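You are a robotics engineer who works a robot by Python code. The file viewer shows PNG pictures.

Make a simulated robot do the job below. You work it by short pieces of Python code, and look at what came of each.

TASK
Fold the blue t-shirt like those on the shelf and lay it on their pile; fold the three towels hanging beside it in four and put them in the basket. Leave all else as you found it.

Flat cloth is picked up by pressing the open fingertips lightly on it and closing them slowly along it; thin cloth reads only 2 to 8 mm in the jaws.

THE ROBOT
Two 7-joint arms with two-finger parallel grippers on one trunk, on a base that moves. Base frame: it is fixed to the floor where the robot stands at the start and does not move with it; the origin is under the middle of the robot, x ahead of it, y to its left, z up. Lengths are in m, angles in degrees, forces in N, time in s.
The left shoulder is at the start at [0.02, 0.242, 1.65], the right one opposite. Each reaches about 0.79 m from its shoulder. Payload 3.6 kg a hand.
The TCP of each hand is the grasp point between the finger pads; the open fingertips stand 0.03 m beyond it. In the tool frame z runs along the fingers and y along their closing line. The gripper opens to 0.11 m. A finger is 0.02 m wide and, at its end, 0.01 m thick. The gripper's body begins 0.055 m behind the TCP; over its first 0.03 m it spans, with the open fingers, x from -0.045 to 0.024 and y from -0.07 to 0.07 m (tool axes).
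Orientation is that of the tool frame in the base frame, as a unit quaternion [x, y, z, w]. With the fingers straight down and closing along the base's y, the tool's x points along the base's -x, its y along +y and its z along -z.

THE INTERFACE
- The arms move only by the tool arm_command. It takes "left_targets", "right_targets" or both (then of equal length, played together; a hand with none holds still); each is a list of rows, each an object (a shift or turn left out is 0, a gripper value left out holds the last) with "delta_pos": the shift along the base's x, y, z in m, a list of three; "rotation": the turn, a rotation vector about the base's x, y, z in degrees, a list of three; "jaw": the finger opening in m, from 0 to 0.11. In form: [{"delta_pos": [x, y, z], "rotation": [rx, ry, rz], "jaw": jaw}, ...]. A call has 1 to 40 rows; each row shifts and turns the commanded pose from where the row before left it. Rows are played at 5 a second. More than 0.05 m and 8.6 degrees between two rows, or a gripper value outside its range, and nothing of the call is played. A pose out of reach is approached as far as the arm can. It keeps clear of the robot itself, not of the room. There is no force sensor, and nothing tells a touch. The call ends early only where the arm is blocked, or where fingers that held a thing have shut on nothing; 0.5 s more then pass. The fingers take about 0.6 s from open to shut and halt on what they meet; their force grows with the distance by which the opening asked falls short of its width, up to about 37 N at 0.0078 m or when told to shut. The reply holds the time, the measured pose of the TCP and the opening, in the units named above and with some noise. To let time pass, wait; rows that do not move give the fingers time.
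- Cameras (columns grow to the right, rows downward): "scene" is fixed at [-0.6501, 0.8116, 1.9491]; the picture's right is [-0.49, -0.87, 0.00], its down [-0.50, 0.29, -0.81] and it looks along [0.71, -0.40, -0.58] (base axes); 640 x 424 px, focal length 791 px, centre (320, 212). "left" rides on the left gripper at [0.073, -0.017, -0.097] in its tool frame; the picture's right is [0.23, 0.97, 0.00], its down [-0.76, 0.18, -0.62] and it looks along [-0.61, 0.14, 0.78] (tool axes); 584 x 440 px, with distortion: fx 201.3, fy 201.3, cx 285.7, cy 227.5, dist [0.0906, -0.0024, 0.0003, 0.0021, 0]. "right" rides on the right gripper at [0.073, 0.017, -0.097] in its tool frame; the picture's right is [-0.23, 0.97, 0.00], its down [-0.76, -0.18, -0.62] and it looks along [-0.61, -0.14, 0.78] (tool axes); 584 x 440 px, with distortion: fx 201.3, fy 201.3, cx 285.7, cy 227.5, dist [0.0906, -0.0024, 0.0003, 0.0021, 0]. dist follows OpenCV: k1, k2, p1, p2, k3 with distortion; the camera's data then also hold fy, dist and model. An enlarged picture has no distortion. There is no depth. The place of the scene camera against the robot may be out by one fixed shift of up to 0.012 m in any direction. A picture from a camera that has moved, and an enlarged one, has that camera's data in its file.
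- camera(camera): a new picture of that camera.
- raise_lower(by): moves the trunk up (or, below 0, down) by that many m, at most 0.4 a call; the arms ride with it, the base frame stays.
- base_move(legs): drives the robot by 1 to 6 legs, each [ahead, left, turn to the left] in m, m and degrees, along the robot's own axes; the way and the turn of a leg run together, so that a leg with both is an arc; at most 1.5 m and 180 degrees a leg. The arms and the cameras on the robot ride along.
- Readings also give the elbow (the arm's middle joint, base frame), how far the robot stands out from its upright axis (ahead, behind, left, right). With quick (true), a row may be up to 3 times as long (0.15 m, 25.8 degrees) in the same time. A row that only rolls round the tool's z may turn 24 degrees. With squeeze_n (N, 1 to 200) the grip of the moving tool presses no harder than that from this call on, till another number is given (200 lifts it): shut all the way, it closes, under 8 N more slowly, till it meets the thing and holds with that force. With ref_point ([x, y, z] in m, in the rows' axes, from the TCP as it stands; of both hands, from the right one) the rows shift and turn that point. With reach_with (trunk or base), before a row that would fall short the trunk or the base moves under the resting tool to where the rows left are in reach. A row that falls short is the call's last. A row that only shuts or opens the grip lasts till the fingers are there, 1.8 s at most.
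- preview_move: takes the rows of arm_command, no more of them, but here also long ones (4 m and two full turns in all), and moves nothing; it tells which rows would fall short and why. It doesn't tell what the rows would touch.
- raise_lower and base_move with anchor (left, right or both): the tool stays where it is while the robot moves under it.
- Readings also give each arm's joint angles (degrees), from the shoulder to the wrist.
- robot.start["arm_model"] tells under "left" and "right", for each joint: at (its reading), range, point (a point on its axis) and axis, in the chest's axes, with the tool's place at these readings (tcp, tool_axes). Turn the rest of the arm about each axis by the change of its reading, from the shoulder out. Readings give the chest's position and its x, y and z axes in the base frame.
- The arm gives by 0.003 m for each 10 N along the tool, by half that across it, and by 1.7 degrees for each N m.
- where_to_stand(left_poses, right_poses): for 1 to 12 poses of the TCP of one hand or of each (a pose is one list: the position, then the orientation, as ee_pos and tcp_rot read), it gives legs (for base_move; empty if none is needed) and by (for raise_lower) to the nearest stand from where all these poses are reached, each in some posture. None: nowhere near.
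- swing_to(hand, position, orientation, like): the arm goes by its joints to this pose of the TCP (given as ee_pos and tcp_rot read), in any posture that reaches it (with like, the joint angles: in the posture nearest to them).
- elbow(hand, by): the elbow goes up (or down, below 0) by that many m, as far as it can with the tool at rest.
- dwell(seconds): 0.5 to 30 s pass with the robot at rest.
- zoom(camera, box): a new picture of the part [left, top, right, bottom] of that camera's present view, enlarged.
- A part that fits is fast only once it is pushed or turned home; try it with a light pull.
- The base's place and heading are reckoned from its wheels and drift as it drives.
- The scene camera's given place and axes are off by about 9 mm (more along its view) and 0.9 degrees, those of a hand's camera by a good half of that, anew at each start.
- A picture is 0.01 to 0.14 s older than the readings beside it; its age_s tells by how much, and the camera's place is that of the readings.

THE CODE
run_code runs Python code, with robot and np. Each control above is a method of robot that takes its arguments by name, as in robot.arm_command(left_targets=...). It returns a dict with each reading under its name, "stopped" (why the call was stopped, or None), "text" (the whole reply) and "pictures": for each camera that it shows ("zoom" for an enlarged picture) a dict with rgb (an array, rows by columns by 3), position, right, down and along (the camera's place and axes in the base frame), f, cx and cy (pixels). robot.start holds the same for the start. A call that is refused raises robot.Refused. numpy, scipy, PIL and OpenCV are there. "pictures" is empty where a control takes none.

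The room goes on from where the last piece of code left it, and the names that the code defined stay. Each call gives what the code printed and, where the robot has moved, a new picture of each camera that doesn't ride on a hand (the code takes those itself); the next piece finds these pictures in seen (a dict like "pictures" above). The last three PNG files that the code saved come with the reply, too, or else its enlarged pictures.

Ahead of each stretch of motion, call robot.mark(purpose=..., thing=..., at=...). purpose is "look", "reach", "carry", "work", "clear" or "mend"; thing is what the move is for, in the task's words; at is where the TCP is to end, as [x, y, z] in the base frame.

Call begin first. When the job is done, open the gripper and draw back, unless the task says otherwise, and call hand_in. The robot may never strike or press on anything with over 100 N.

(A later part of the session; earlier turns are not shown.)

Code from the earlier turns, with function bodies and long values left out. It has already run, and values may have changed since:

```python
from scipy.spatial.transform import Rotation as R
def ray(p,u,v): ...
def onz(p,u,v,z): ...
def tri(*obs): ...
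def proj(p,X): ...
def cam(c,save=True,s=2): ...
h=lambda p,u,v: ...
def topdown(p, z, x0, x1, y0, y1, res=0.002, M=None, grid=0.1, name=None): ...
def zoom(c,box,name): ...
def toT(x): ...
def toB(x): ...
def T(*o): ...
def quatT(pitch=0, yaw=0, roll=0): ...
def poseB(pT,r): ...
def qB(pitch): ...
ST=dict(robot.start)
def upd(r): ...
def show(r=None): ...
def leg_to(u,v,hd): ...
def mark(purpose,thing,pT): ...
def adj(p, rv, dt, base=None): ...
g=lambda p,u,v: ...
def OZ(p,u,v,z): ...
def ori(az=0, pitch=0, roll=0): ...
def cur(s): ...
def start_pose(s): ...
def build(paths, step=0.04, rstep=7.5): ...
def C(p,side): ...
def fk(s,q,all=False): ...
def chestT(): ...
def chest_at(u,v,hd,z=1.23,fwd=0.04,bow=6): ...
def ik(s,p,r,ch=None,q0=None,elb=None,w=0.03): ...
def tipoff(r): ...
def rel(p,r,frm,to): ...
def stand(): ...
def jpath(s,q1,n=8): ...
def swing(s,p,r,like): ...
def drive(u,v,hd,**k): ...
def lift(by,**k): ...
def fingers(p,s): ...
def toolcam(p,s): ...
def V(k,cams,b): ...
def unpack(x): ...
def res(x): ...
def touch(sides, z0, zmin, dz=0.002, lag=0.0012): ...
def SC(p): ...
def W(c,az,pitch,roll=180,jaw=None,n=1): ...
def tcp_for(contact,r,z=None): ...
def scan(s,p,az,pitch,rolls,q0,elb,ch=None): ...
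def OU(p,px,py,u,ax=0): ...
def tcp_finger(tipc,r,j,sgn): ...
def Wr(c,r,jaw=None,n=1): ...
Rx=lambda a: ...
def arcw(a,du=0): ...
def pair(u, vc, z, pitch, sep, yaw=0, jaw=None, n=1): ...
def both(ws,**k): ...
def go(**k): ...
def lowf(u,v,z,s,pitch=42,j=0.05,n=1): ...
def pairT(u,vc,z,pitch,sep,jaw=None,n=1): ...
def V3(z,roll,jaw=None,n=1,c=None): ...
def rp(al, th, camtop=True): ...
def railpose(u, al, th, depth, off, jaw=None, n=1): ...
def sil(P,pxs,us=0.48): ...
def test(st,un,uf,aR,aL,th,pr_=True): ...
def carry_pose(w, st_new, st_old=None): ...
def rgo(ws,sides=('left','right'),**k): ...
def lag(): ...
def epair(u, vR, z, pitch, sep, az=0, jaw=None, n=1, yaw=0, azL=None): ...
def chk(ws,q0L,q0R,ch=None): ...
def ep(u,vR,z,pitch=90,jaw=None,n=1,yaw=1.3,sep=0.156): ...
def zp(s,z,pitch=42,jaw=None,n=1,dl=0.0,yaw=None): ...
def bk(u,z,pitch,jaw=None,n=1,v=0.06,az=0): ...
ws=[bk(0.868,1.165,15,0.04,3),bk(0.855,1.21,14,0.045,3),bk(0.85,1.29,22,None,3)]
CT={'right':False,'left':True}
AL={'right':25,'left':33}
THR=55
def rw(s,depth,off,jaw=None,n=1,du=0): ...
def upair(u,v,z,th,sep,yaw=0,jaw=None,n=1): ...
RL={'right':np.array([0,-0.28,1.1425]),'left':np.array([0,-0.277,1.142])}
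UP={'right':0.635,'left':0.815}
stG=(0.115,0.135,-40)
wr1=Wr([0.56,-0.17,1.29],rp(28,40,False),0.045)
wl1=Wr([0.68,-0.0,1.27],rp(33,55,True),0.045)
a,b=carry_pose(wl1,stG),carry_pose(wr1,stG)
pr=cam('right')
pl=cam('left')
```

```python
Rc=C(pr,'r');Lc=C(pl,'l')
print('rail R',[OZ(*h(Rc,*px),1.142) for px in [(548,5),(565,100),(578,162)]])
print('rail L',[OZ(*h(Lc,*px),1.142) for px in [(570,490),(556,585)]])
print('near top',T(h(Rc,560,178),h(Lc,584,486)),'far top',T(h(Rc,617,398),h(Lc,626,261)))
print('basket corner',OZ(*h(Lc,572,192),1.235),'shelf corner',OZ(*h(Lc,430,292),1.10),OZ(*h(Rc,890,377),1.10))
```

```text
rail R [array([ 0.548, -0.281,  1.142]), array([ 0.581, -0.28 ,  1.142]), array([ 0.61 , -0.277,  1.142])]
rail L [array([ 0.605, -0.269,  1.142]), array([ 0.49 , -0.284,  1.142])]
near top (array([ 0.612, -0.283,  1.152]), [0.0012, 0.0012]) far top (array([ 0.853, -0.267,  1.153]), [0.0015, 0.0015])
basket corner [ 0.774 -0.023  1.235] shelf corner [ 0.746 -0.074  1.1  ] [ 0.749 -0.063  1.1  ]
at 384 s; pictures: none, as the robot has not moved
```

```python
RL={'right':np.array([0,-0.276,1.142]),'left':np.array([0,-0.263,1.142])};UP={'right':0.643,'left':0.835}
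mark('reach','green towel',rw('right',-0.025,0)[0])
go(left=[Wr([0.765,-0.16,1.22],rp(33,55,True),0.045),rw('left',-0.025,0,0.045)],right=[Wr([0.61,-0.215,1.22],rp(26,50,False),0.045),rw('right',-0.025,0,0.045)])
ps=cam('scene',False);pr=cam('right');pl=cam('left')
```

```text
t 386.9 base T [0.12  0.136] hd -39.3 chest [0.147 0.11  1.231] bow 6.4 out [0.81, 0.32, 0.4, 0.3] travel [-0.344, 0.419]
  left [ 0.819 -0.224  1.171] z [ 0.54 -0.69 -0.48] y [-0.   -0.57  0.82] jaw 0.0458 elb [0.6   0.161 1.183] [84.5, 20.1, -56.1, 59.1, 58.1, -59.2, -71.5]
  right [ 0.63  -0.235  1.172] z [ 0.42 -0.74 -0.52] y [-0.01  0.57 -0.82] jaw 0.046 elb [ 0.286 -0.204  1.317] [115.5, -11.1, -110.9, 62.7, 89.6, -99.1, 55.9]
at 387 s; pictures: scene, right.png, left.png
```

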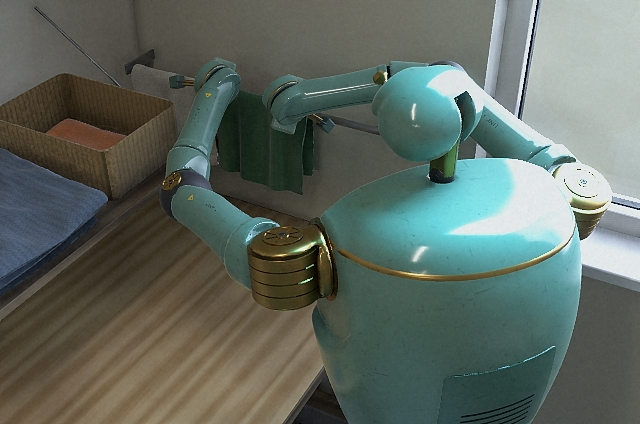

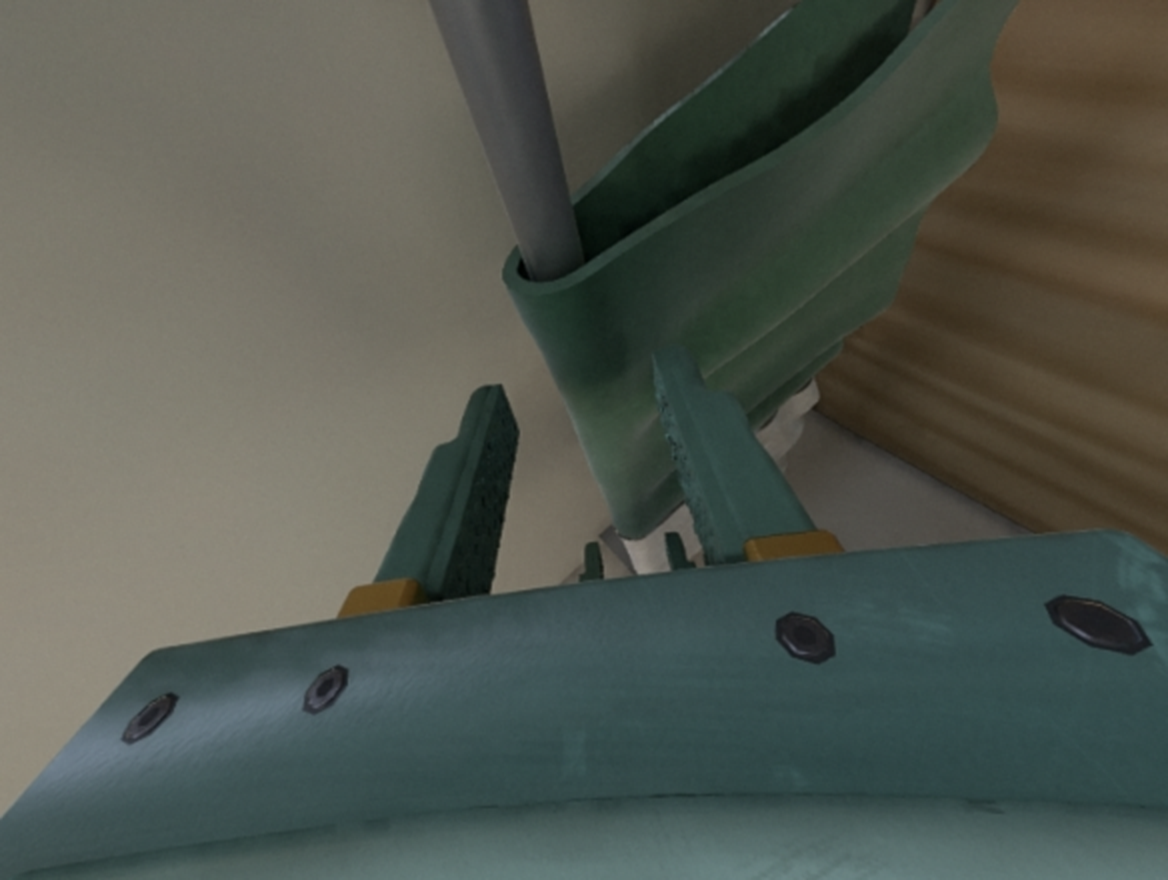

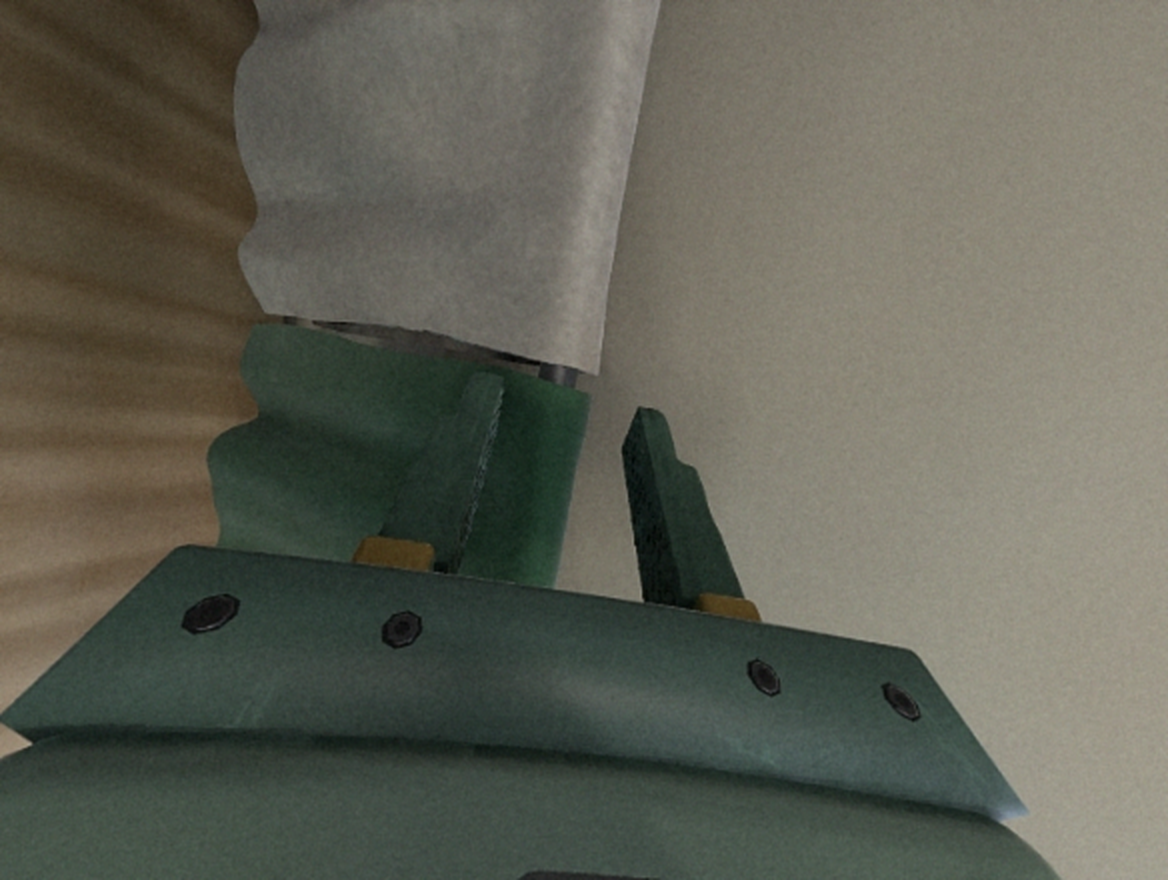

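```python
Rd=C(pr,'r');Ld=C(pl,'l')
def railfit(P,p1,p2,skew=3.0,r=0.008):
    Z=R.from_euler('z',-skew,degrees=True);ds=[]
    for px in(p1,p2):
        o,d=ray(*h(P,*px));o=toT(o);d=Z.apply(toT(d));ds.append(d/np.linalg.norm(d[1:]))
    m=(ds[0]+ds[1])/2;half=np.arccos(np.clip(ds[0][1:]@ds[1][1:],-1,1))/2
    m/=np.linalg.norm(m[1:]);x=o+Z.inv().apply(m)*r/np.sin(half)
    md=Z.inv().apply(m);x2=o+md*(1.142-o[2])/md[2]
    return x.round(4),x2.round(4)
print(railfit(Rd,(430,2),(529,2)),railfit(Rd,(520,248),(582,245)))
print(railfit(Ld,(539,374),(577,380)))
print('near edge',OZ(*h(Rd,545,292),1.15),OZ(*h(Rd,505,272),1.156),'far edge',OZ(*h(Ld,588,394),1.155),'grey',OZ(*h(Ld,597,375),1.155))
print('far hem',OU(*h(Ld,255,325),-0.255,ax=1),'grey hem',OU(*h(Ld,266,314),-0.255,ax=1))
za=zoom('left',[115,130,315,230],'z1.png')
```

```text
(array([ 0.5653, -0.2804,  1.144 ]), array([ 0.5665, -0.2842,  1.142 ])) (array([ 0.6075, -0.2766,  1.1446]), array([ 0.6113, -0.2813,  1.142 ]))
(array([ 0.8498, -0.2641,  1.1383]), array([ 0.8491, -0.258 ,  1.142 ]))
near edge [ 0.619 -0.278  1.15 ] [ 0.612 -0.286  1.156] far edge [ 0.845 -0.261  1.155] grey [ 0.853 -0.266  1.155]
far hem [ 0.8501 -0.255   0.93  ] grey hem [ 0.8574 -0.255   0.9399]
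at 387 s; pictures: z1.png
```

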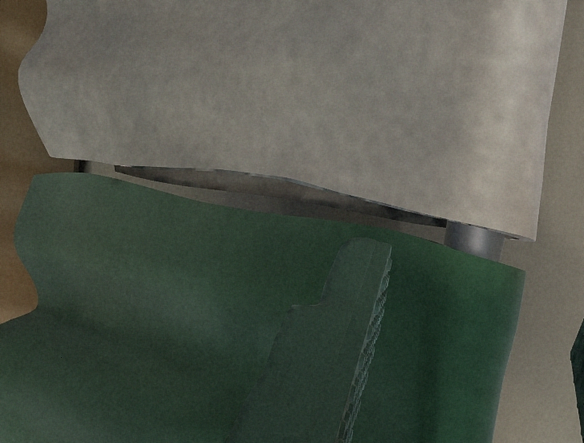

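```python
RL={'right':np.array([0,-0.2748,1.1442]),'left':np.array([0,-0.263,1.1395])};UP={'right':0.645,'left':0.828}
mark('reach','green towel',rw('right',0.023,0.007)[0])
rgo([(0.0,0.002,None,1),(0.023,0.003,0.036,3),(0.023,0.007,0.034,2)],quiet=True);lag()
pr=cam('right');pl=cam('left')
```

```text
{'left': ([0.0014, -0.0004, -0.0019], 0.0338), 'right': ([0.0005, 0.001, -0.0016], 0.0338)}
at 390 s; pictures: scene, right.png, left.png
```

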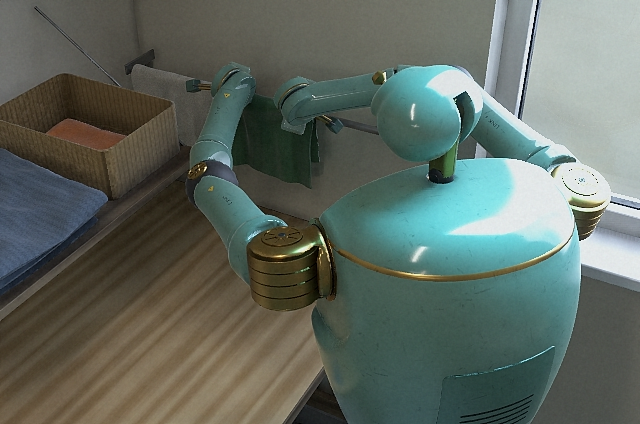

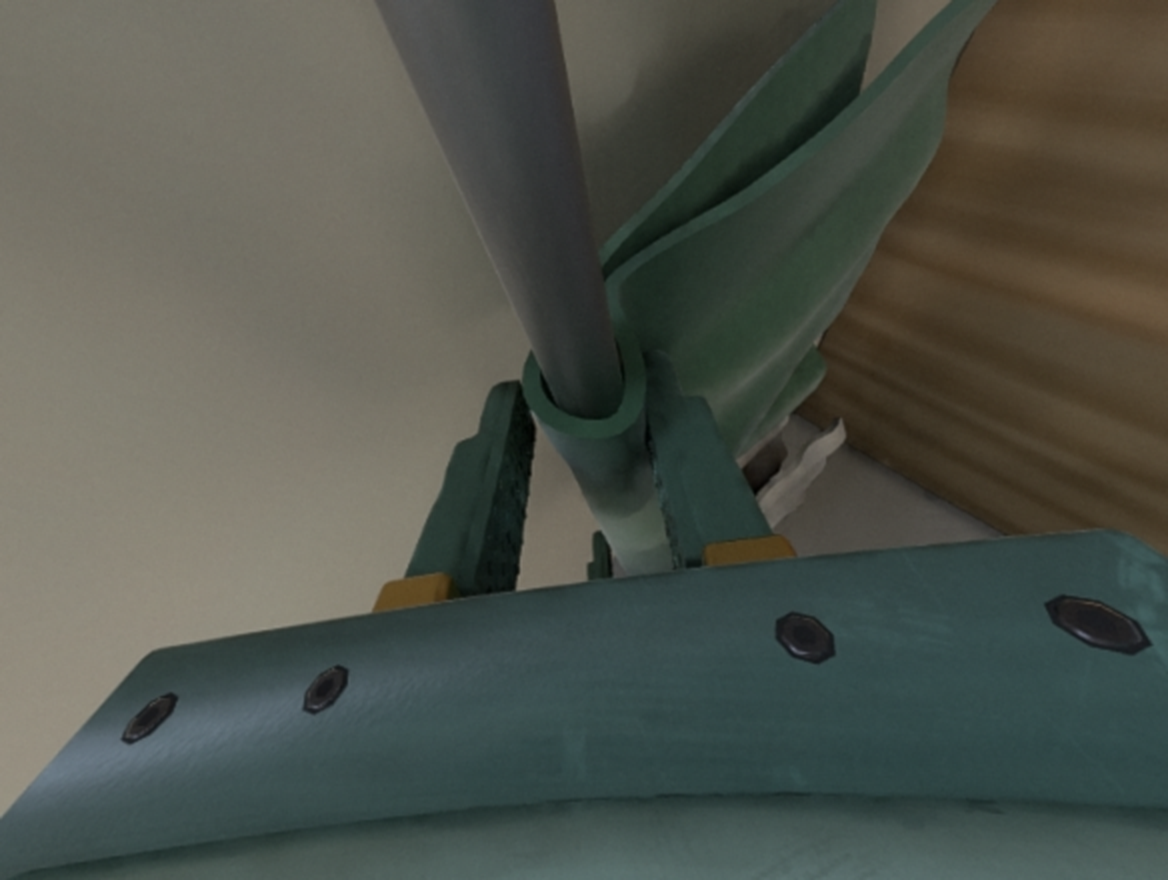

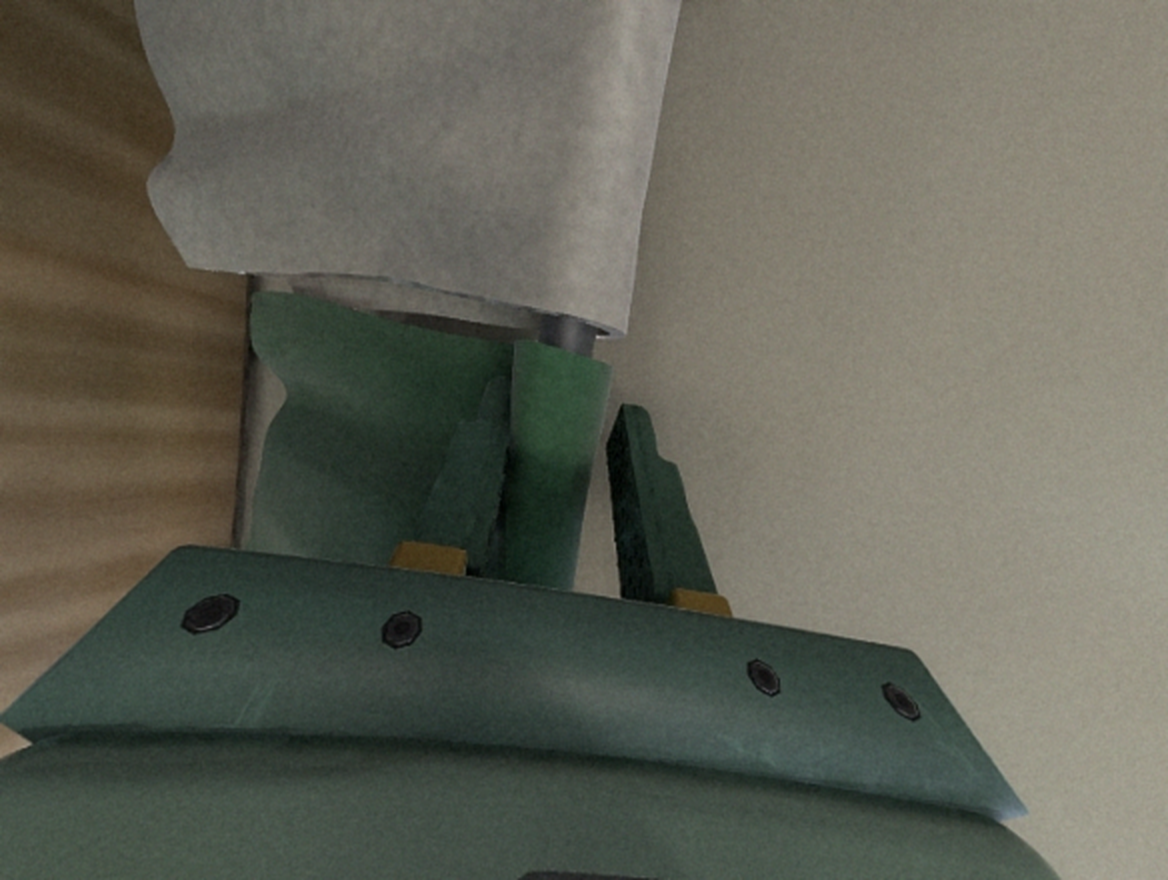

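```python
mark('work','green towel',rw('right',0.011,0.006)[0])
rgo([(0.011,0.006,None,4)],quiet=True);lag()
rgo([(0.011,-0.001,0.022,3),(0.011,-0.001,0.0,1)],quiet=True,kw={'squeeze_n':8});lag()
mark('carry','green towel',upair(0.49,-0.11,1.25,45,0.183,4)[1][0])
rgo([(-0.004,-0.001,None,3),(-0.02,-0.001,None,6),(-0.045,-0.001,None,2)],quiet=True);lag()
pr=cam('right');pl=cam('left')
path=[upair(0.57,-0.195,1.215,50,0.183,4),upair(0.49,-0.11,1.25,42,0.183,4)]
both(path,preview=True)
```

```text
{'left': ([0.0012, -0.0018, -0.0014], 0.0338), 'right': ([0.0008, -0.0005, -0.0013], 0.0341)}
{'left': ([0.0005, -0.002, 0.0002], 0.0224), 'right': ([-0.0, -0.0007, -0.0004], 0.0221)}
{'left': ([0.0003, -0.0019, 0.0003], 0.0104), 'right': ([-0.0006, -0.0009, 0.0004], 0.0125)}
7 rows; every row is in reach
at 398 s; pictures: scene, right.png, left.png
```

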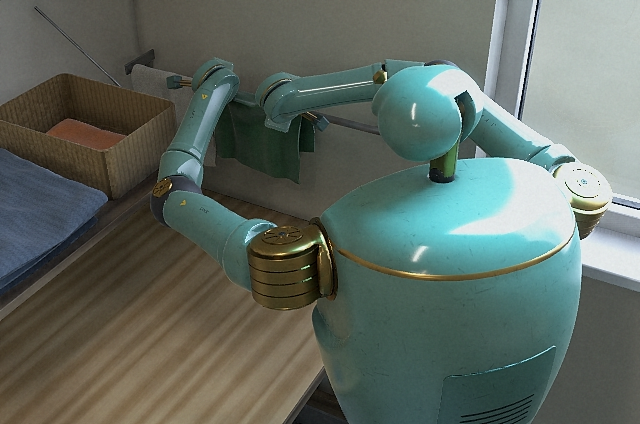

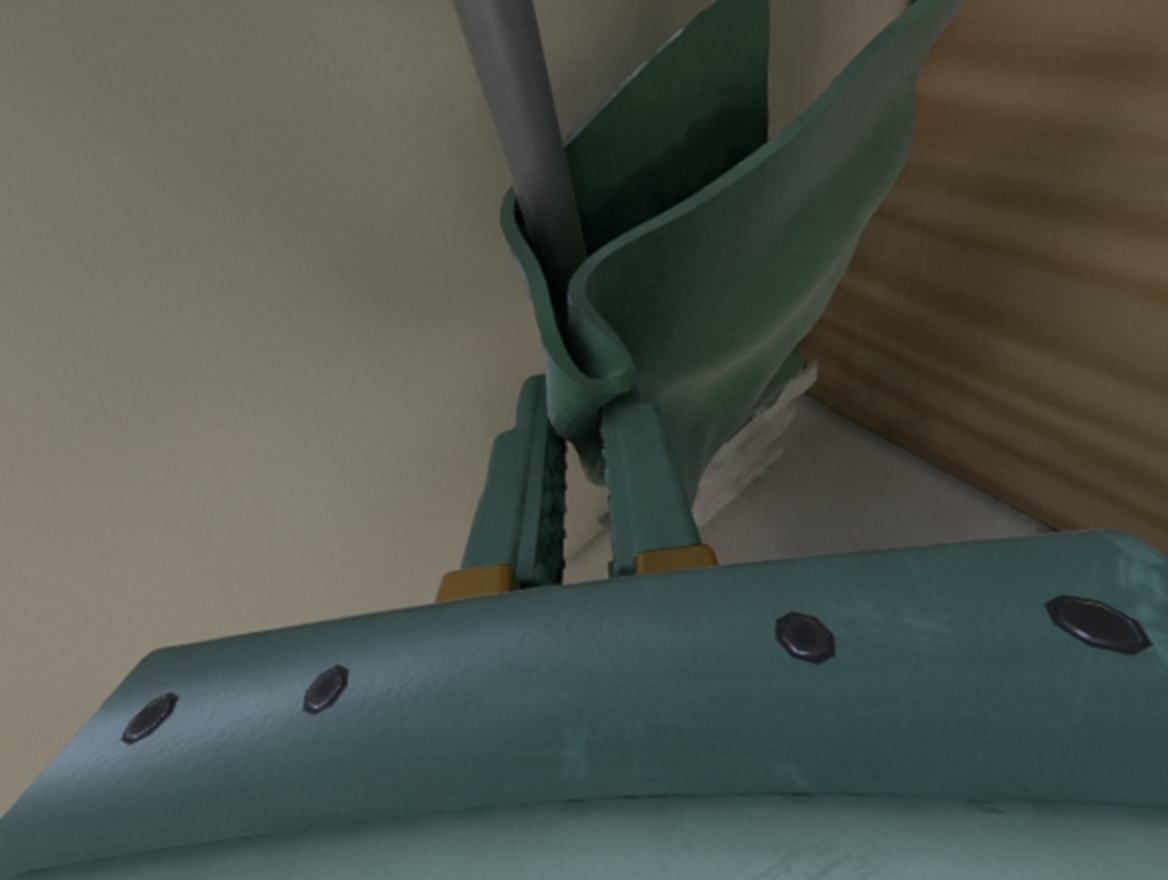

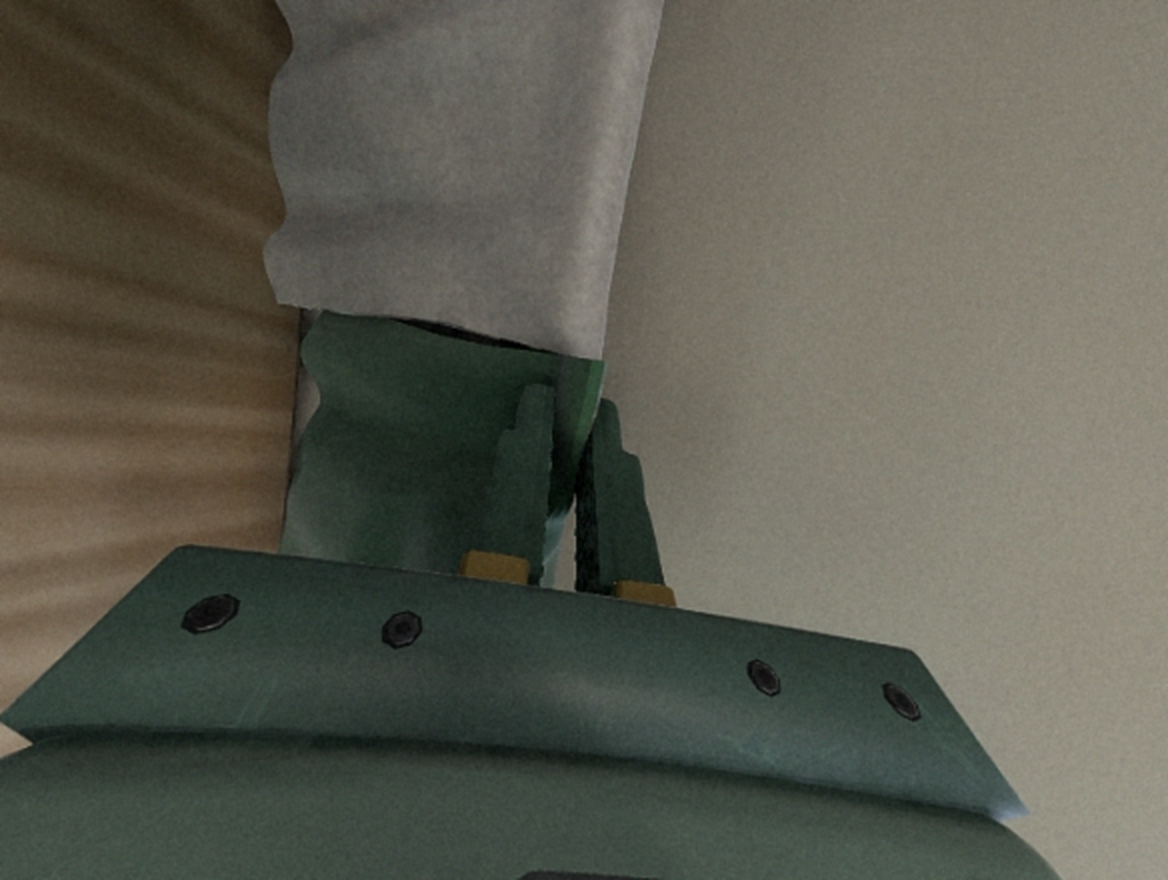

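```python
both(path,kw={'squeeze_n':200},quiet=True);lag()
z=zoom('scene',[200,50,420,250],'z1.png')
mark('carry','green towel',[0.36,0.08,1.27])
drive(-0.105,0.106,-8);print(ST['stopped'])
pr=cam('right');pl=cam('left')
```

```text
{'left': ([0.0007, -0.0017, 0.0], 0.0052), 'right': ([-0.0005, -0.0007, 0.0008], 0.0049)}
t 402.6 base T [-0.105  0.108] hd -8.8 chest [-0.065  0.102  1.23 ] bow 6.5 out [0.59, 0.3, 0.49, 0.3] travel [-0.343, 0.42]
  left [0.471 0.196 1.268] z [ 0.76 -0.15 -0.63] y [ 0.43 -0.61  0.67] jaw 0.0052 elb [0.274 0.468 1.241] [95.8, 37.6, -57.9, 111.0, 93.7, -119.9, -23.2]
  right [0.323 0.095 1.27 ] z [ 0.69 -0.26 -0.68] y [-0.43  0.61 -0.67] jaw 0.0049 elb [ 0.139 -0.137  1.449] [142.4, -1.3, -98.0, 100.4, 125.3, -110.5, 80.8]
None
at 404 s; pictures: scene, z1.png, right.png, left.png
```

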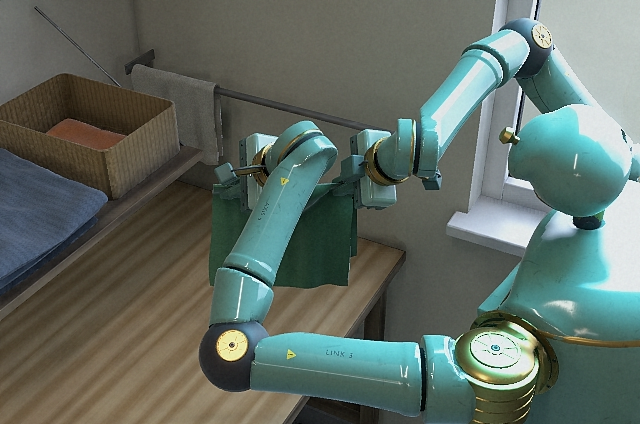

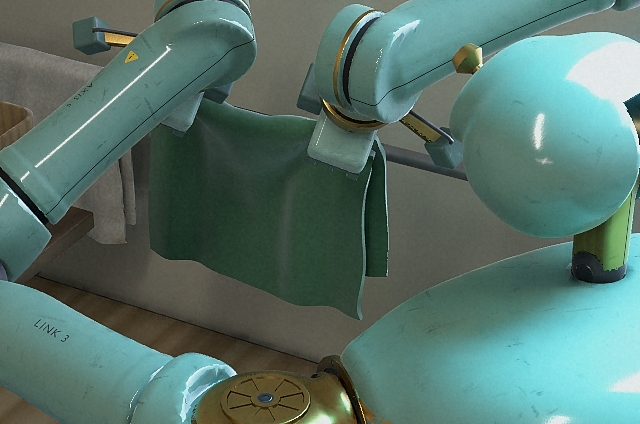

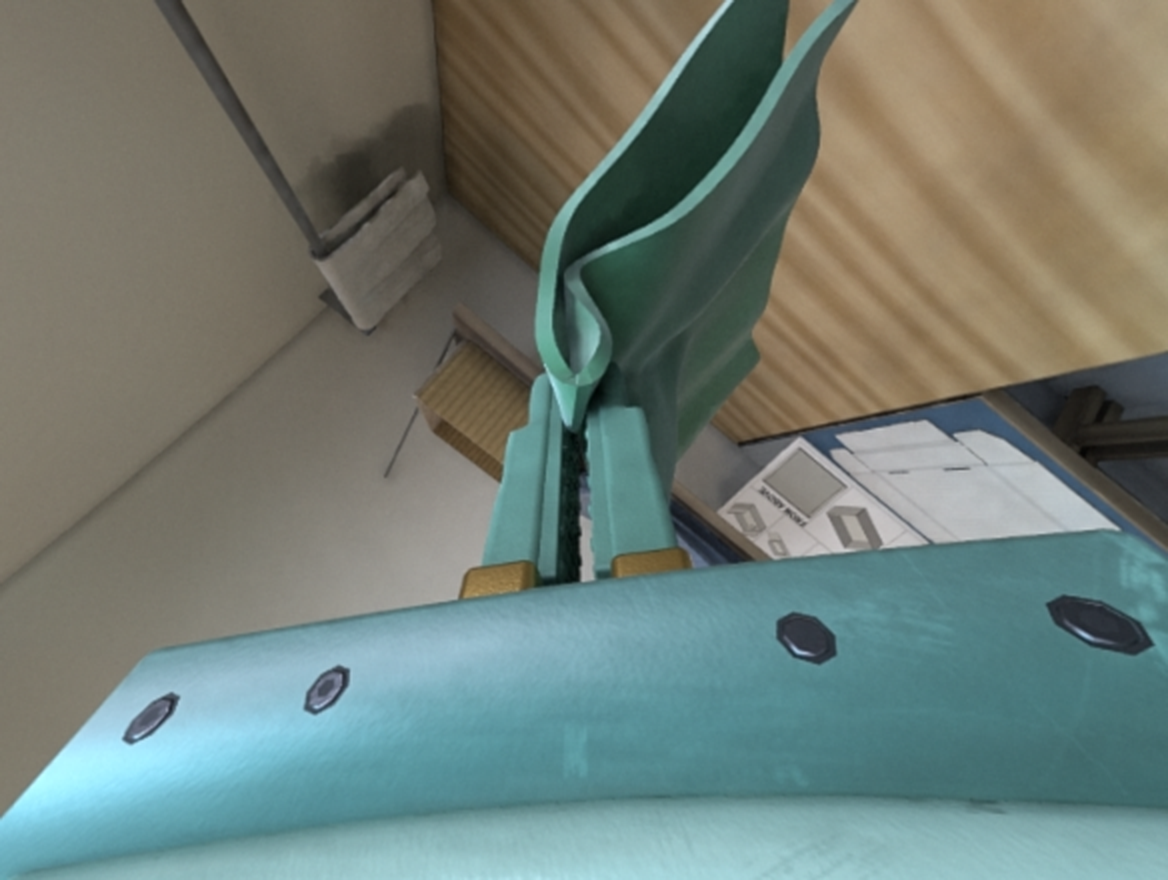

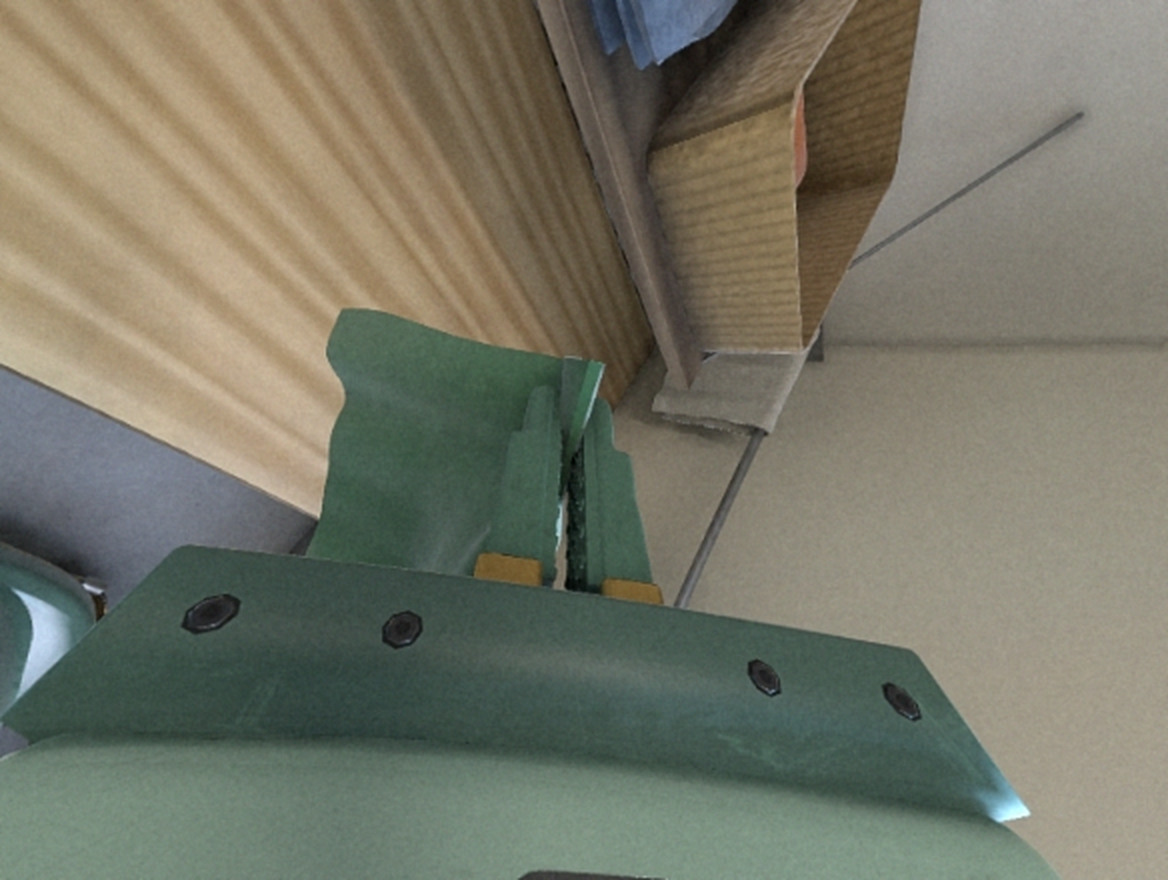

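```python
Le=C(pl,'l');Re=C(pr,'r')
print('edge',[OZ(*h(Le,*px),0.782) for px in [(2,365),(160,440),(316,517)]],'left side',[OZ(*h(Re,*px),0.782) for px in [(740,443),(985,392),(1164,352)]])
w=upair(0.385,-0.085,1.015,33,0.193,2)
mark('carry','green towel',w[1][0])
both([w],step=0.045)
ps=cam('scene',False);pr=cam('right');pl=cam('left')
```

```text
edge [array([0.376, 0.267, 0.782]), array([0.381, 0.171, 0.782]), array([0.389, 0.009, 0.782])] left side [array([1.068, 0.547, 0.782]), array([0.602, 0.531, 0.782]), array([0.473, 0.523, 0.782])]
t 407.7 base T [-0.105  0.108] hd -8.8 chest [-0.066  0.102  1.231] bow 6.4 out [0.71, 0.3, 0.3, 0.33] travel [-0.343, 0.42]
  left [ 0.559 -0.065  1.037] z [ 0.56 -0.44 -0.7 ] y [ 0.03 -0.84  0.54] jaw 0.0052 elb [0.28  0.25  1.151] [80.0, -3.0, -68.2, 51.6, 62.5, -63.8, -87.3]
  right [ 0.371 -0.07   1.038] z [ 0.44 -0.48 -0.76] y [-0.03  0.84 -0.54] jaw 0.0049 elb [ 0.201 -0.206  1.34 ] [120.5, 8.7, -125.2, 106.6, 104.6, -98.5, 109.5]
at 409 s; pictures: scene, right.png, left.png
```

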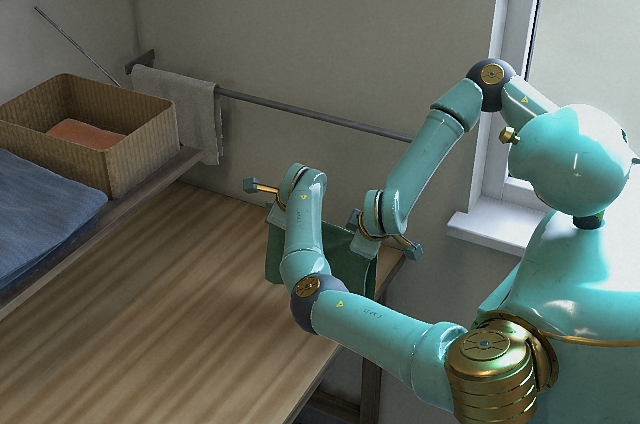

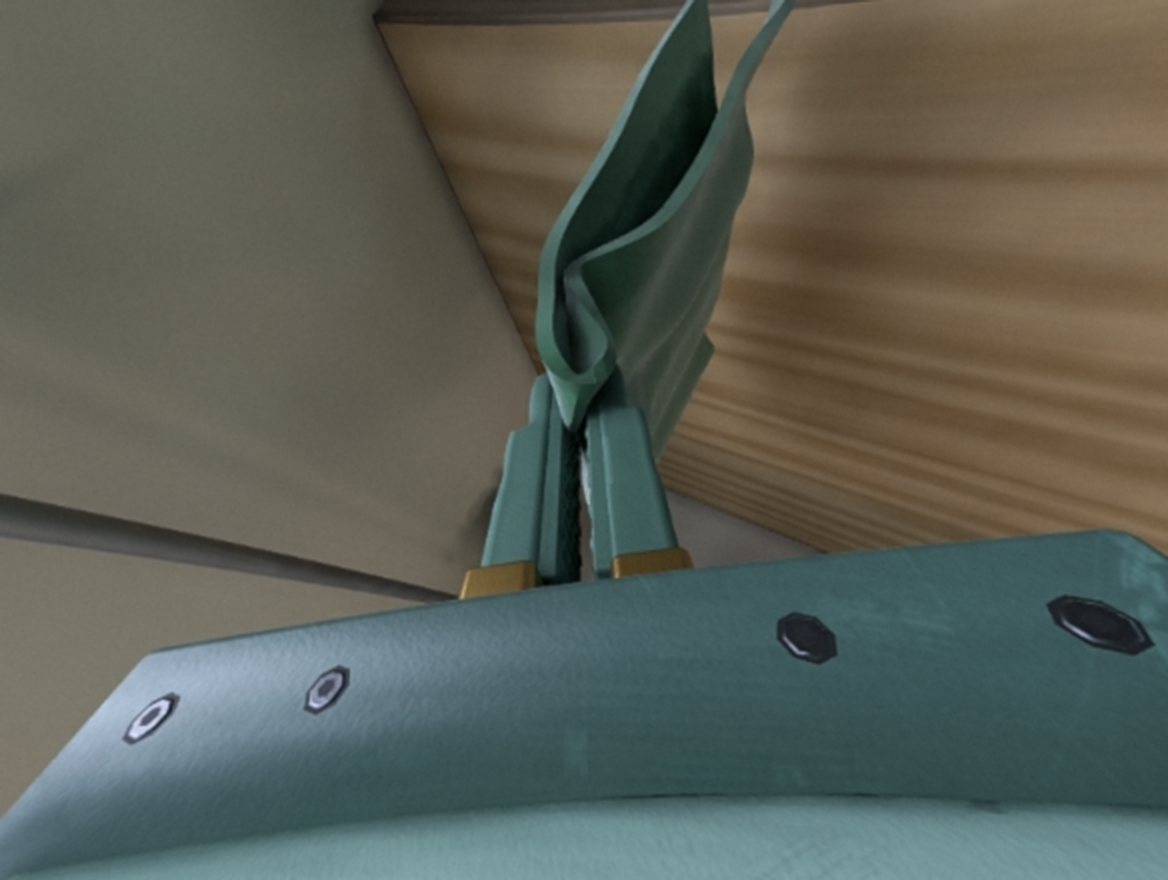

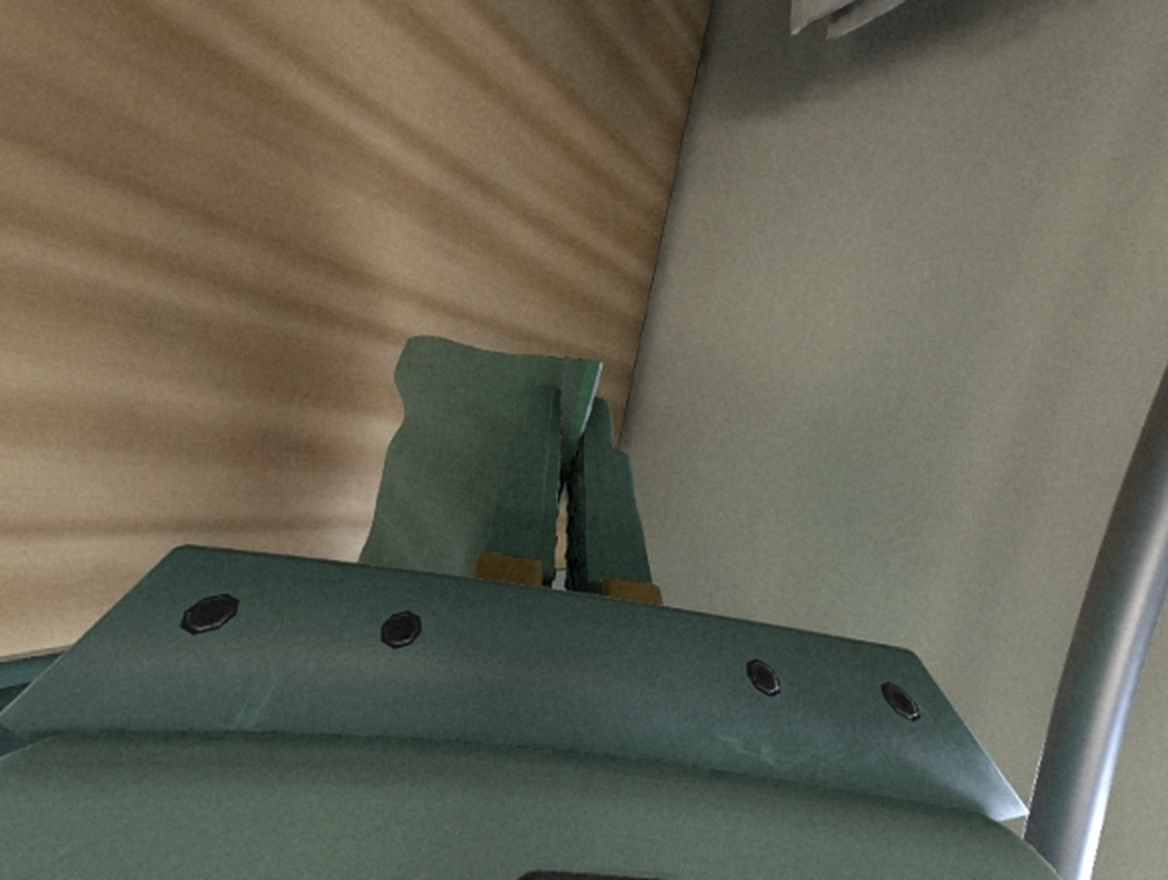

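```python
Lf=C(pl,'l');Rf=C(pr,'r');S=SC(ps)
print('edge',[OZ(*h(Rf,*px),0.782) for px in [(377,25),(600,24),(750,13)]])
print('far hem',[OZ(*h(Lf,410,337),zz) for zz in (0.80,0.82)],T(h(Lf,410,337),h(Rf,713,345)),'far top',OZ(*h(Lf,600,362),1.02))
print('near top',[OZ(*h(Rf,577,380),zz) for zz in (1.015,1.025)])
for px in [(700,2),(785,2)]: print(px,[OZ(*h(Rf,*px),zz) for zz in (0.81,0.83,0.86)])
z=zoom('scene',[250,200,400,320],'z1.png')
```

```text
edge [array([ 0.407, -0.377,  0.782]), array([ 0.399, -0.196,  0.782]), array([ 0.396, -0.112,  0.782])]
far hem [array([ 0.611, -0.088,  0.8  ]), array([ 0.608, -0.082,  0.82 ])] (array([ 0.611, -0.088,  0.8  ]), [0.0004, 0.0004]) far top [ 0.597 -0.085  1.02 ]
near top [array([ 0.38 , -0.088,  1.015]), array([ 0.363, -0.08 ,  1.025])]
(700, 2) [array([ 0.38 , -0.129,  0.81 ]), array([ 0.372, -0.122,  0.83 ]), array([ 0.36 , -0.112,  0.86 ])]
(785, 2) [array([ 0.381, -0.091,  0.81 ]), array([ 0.373, -0.087,  0.83 ]), array([ 0.361, -0.081,  0.86 ])]
at 412 s; pictures: z1.png
```

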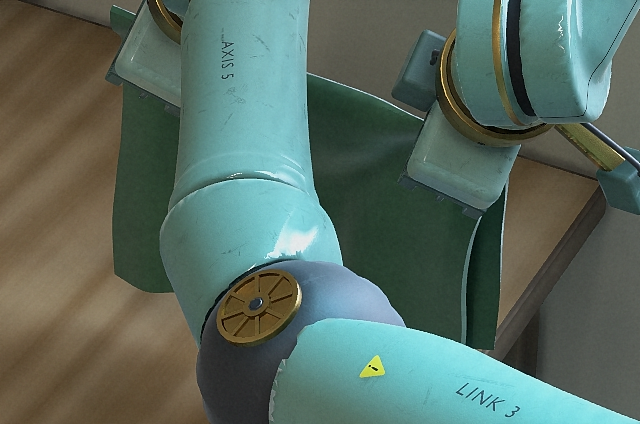

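```python
path=[upair(0.385,-0.08,0.995,33,0.193,1.5,n=1),upair(0.385,-0.055,0.95,32,0.193,1,n=2),upair(0.385,0.01,0.885,31,0.193,1),upair(0.385,0.075,0.828,30,0.193,1),upair(0.385,0.108,0.803,30,0.193,1),upair(0.385,0.118,0.80,30,0.193,1)]
mark('carry','green towel',path[-1][1][0])
both(path,step=0.025)
pr=cam('right');pl=cam('left')
```

```text
t 415.1 base T [-0.105  0.108] hd -8.8 chest [-0.066  0.102  1.231] bow 6.4 out [0.68, 0.3, 0.4, 0.31] travel [-0.343, 0.42]
  left [0.559 0.134 0.822] z [ 0.56 -0.41 -0.72] y [ 0.01 -0.87  0.5 ] jaw 0.0052 elb [0.245 0.389 1.055] [59.6, 21.6, -74.0, 59.1, 56.7, -36.1, -107.1]
  right [0.37  0.132 0.824] z [ 0.43 -0.45 -0.78] y [-0.02  0.86 -0.5 ] jaw 0.0049 elb [ 0.16  -0.025  1.07 ] [62.1, -23.5, -99.0, 46.3, 63.9, -110.5, 100.7]
at 416 s; pictures: scene, right.png, left.png
```

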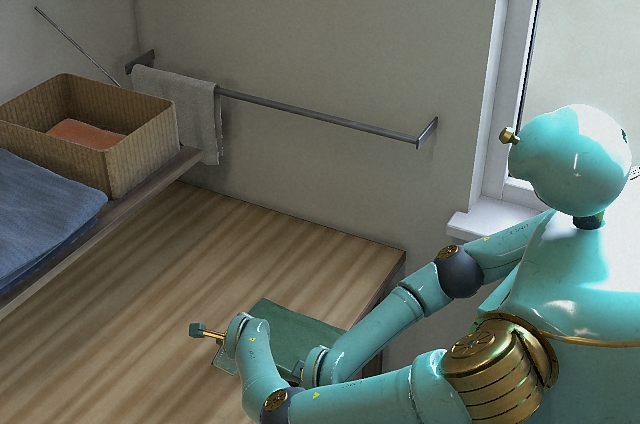

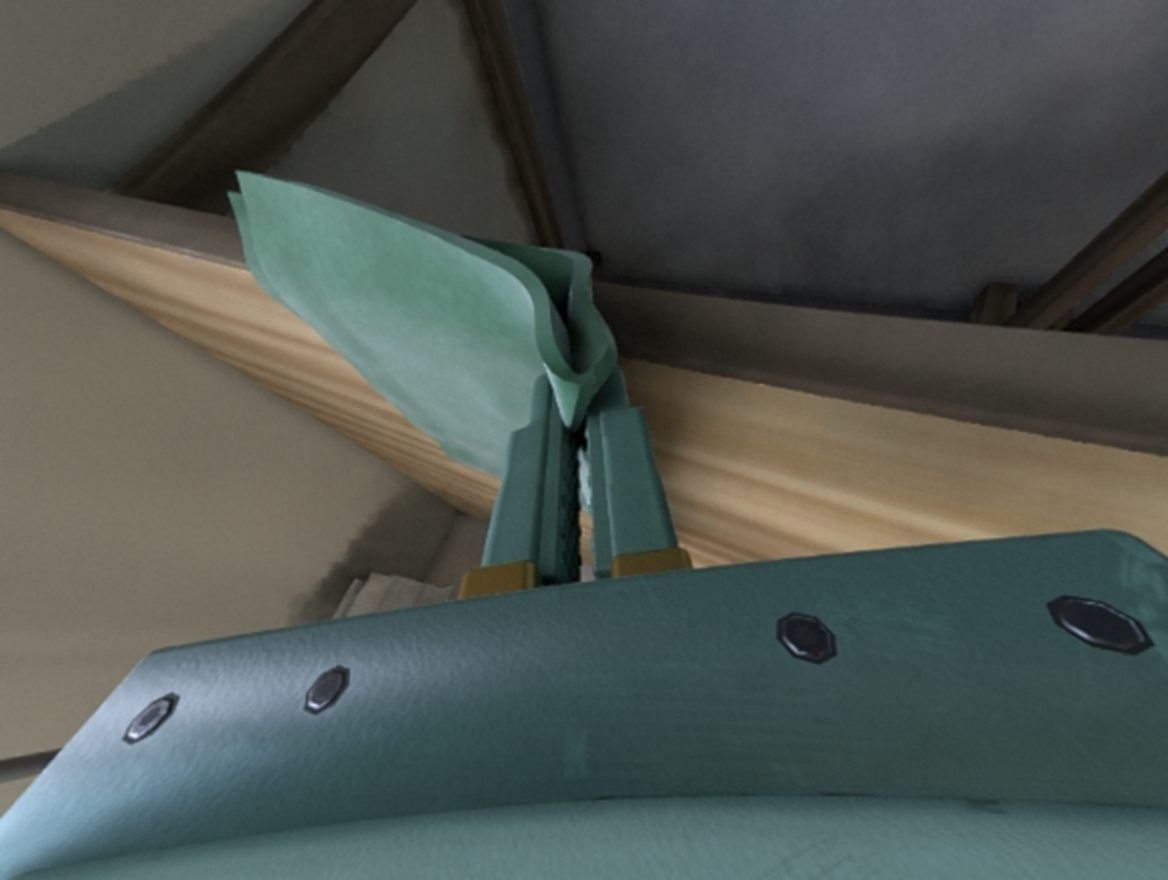

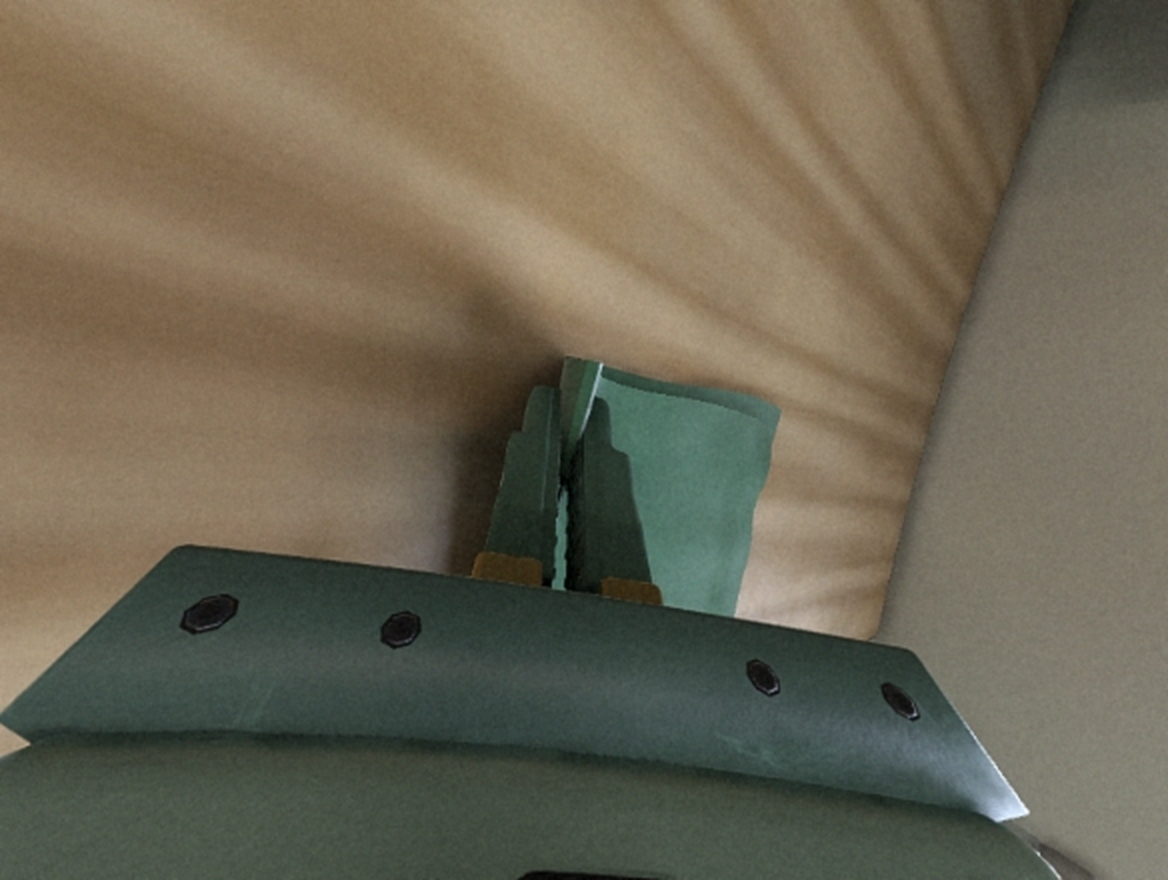

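```python
e0=epair(0.333,-0.062,0.778,90,0.155,24,0.05,azL=20,yaw=3)
mark('clear','green towel',upair(0.38,0.12,0.835,25,0.193,1)[1][0])
both([upair(0.385,0.118,0.806,29,0.193,1,0.03,3),upair(0.38,0.121,0.838,24,0.193,1,None,2)],quiet=True)
mark('reach','green towel',e0[1][0])
rl=Wr([0.49,0.125,0.88],ori(-8,54,-125),0.05);rr=Wr([0.36,0.03,0.86],ori(-15,52,108),0.05)
rl2=Wr([0.38,0.115,0.85],ori(12,78,-101),0.05);rr2=Wr([0.335,-0.04,0.82],ori(14,77,96),0.05)
go(left=[rl,rl2,e0[0]],right=[rr,rr2,e0[1]],rstep=8.3)
ps=cam('scene',False);pr=cam('right');pl=cam('left');z=zoom('scene',[195,285,375,415],'z1.png')
```

```text
t 423.9 base T [-0.105  0.108] hd -8.8 chest [-0.067  0.102  1.231] bow 6.4 out [0.46, 0.3, 0.3, 0.45] travel [-0.343, 0.42]
  left [0.296 0.081 0.779] z [0.92 0.39 0.  ] y [-0. -0.  1.] jaw 0.0489 elb [0.103 0.236 0.956] [32.5, -10.2, -99.7, 46.9, 10.2, -140.2, 89.1]
  right [ 0.304 -0.075  0.778] z [ 0.89  0.45 -0.  ] y [-0. -0. -1.] jaw 0.0512 elb [ 0.102 -0.297  1.032] [57.0, 28.1, -133.0, 79.0, -50.7, -86.9, 86.6]
at 424 s; pictures: scene, right.png, left.png, z1.png
```

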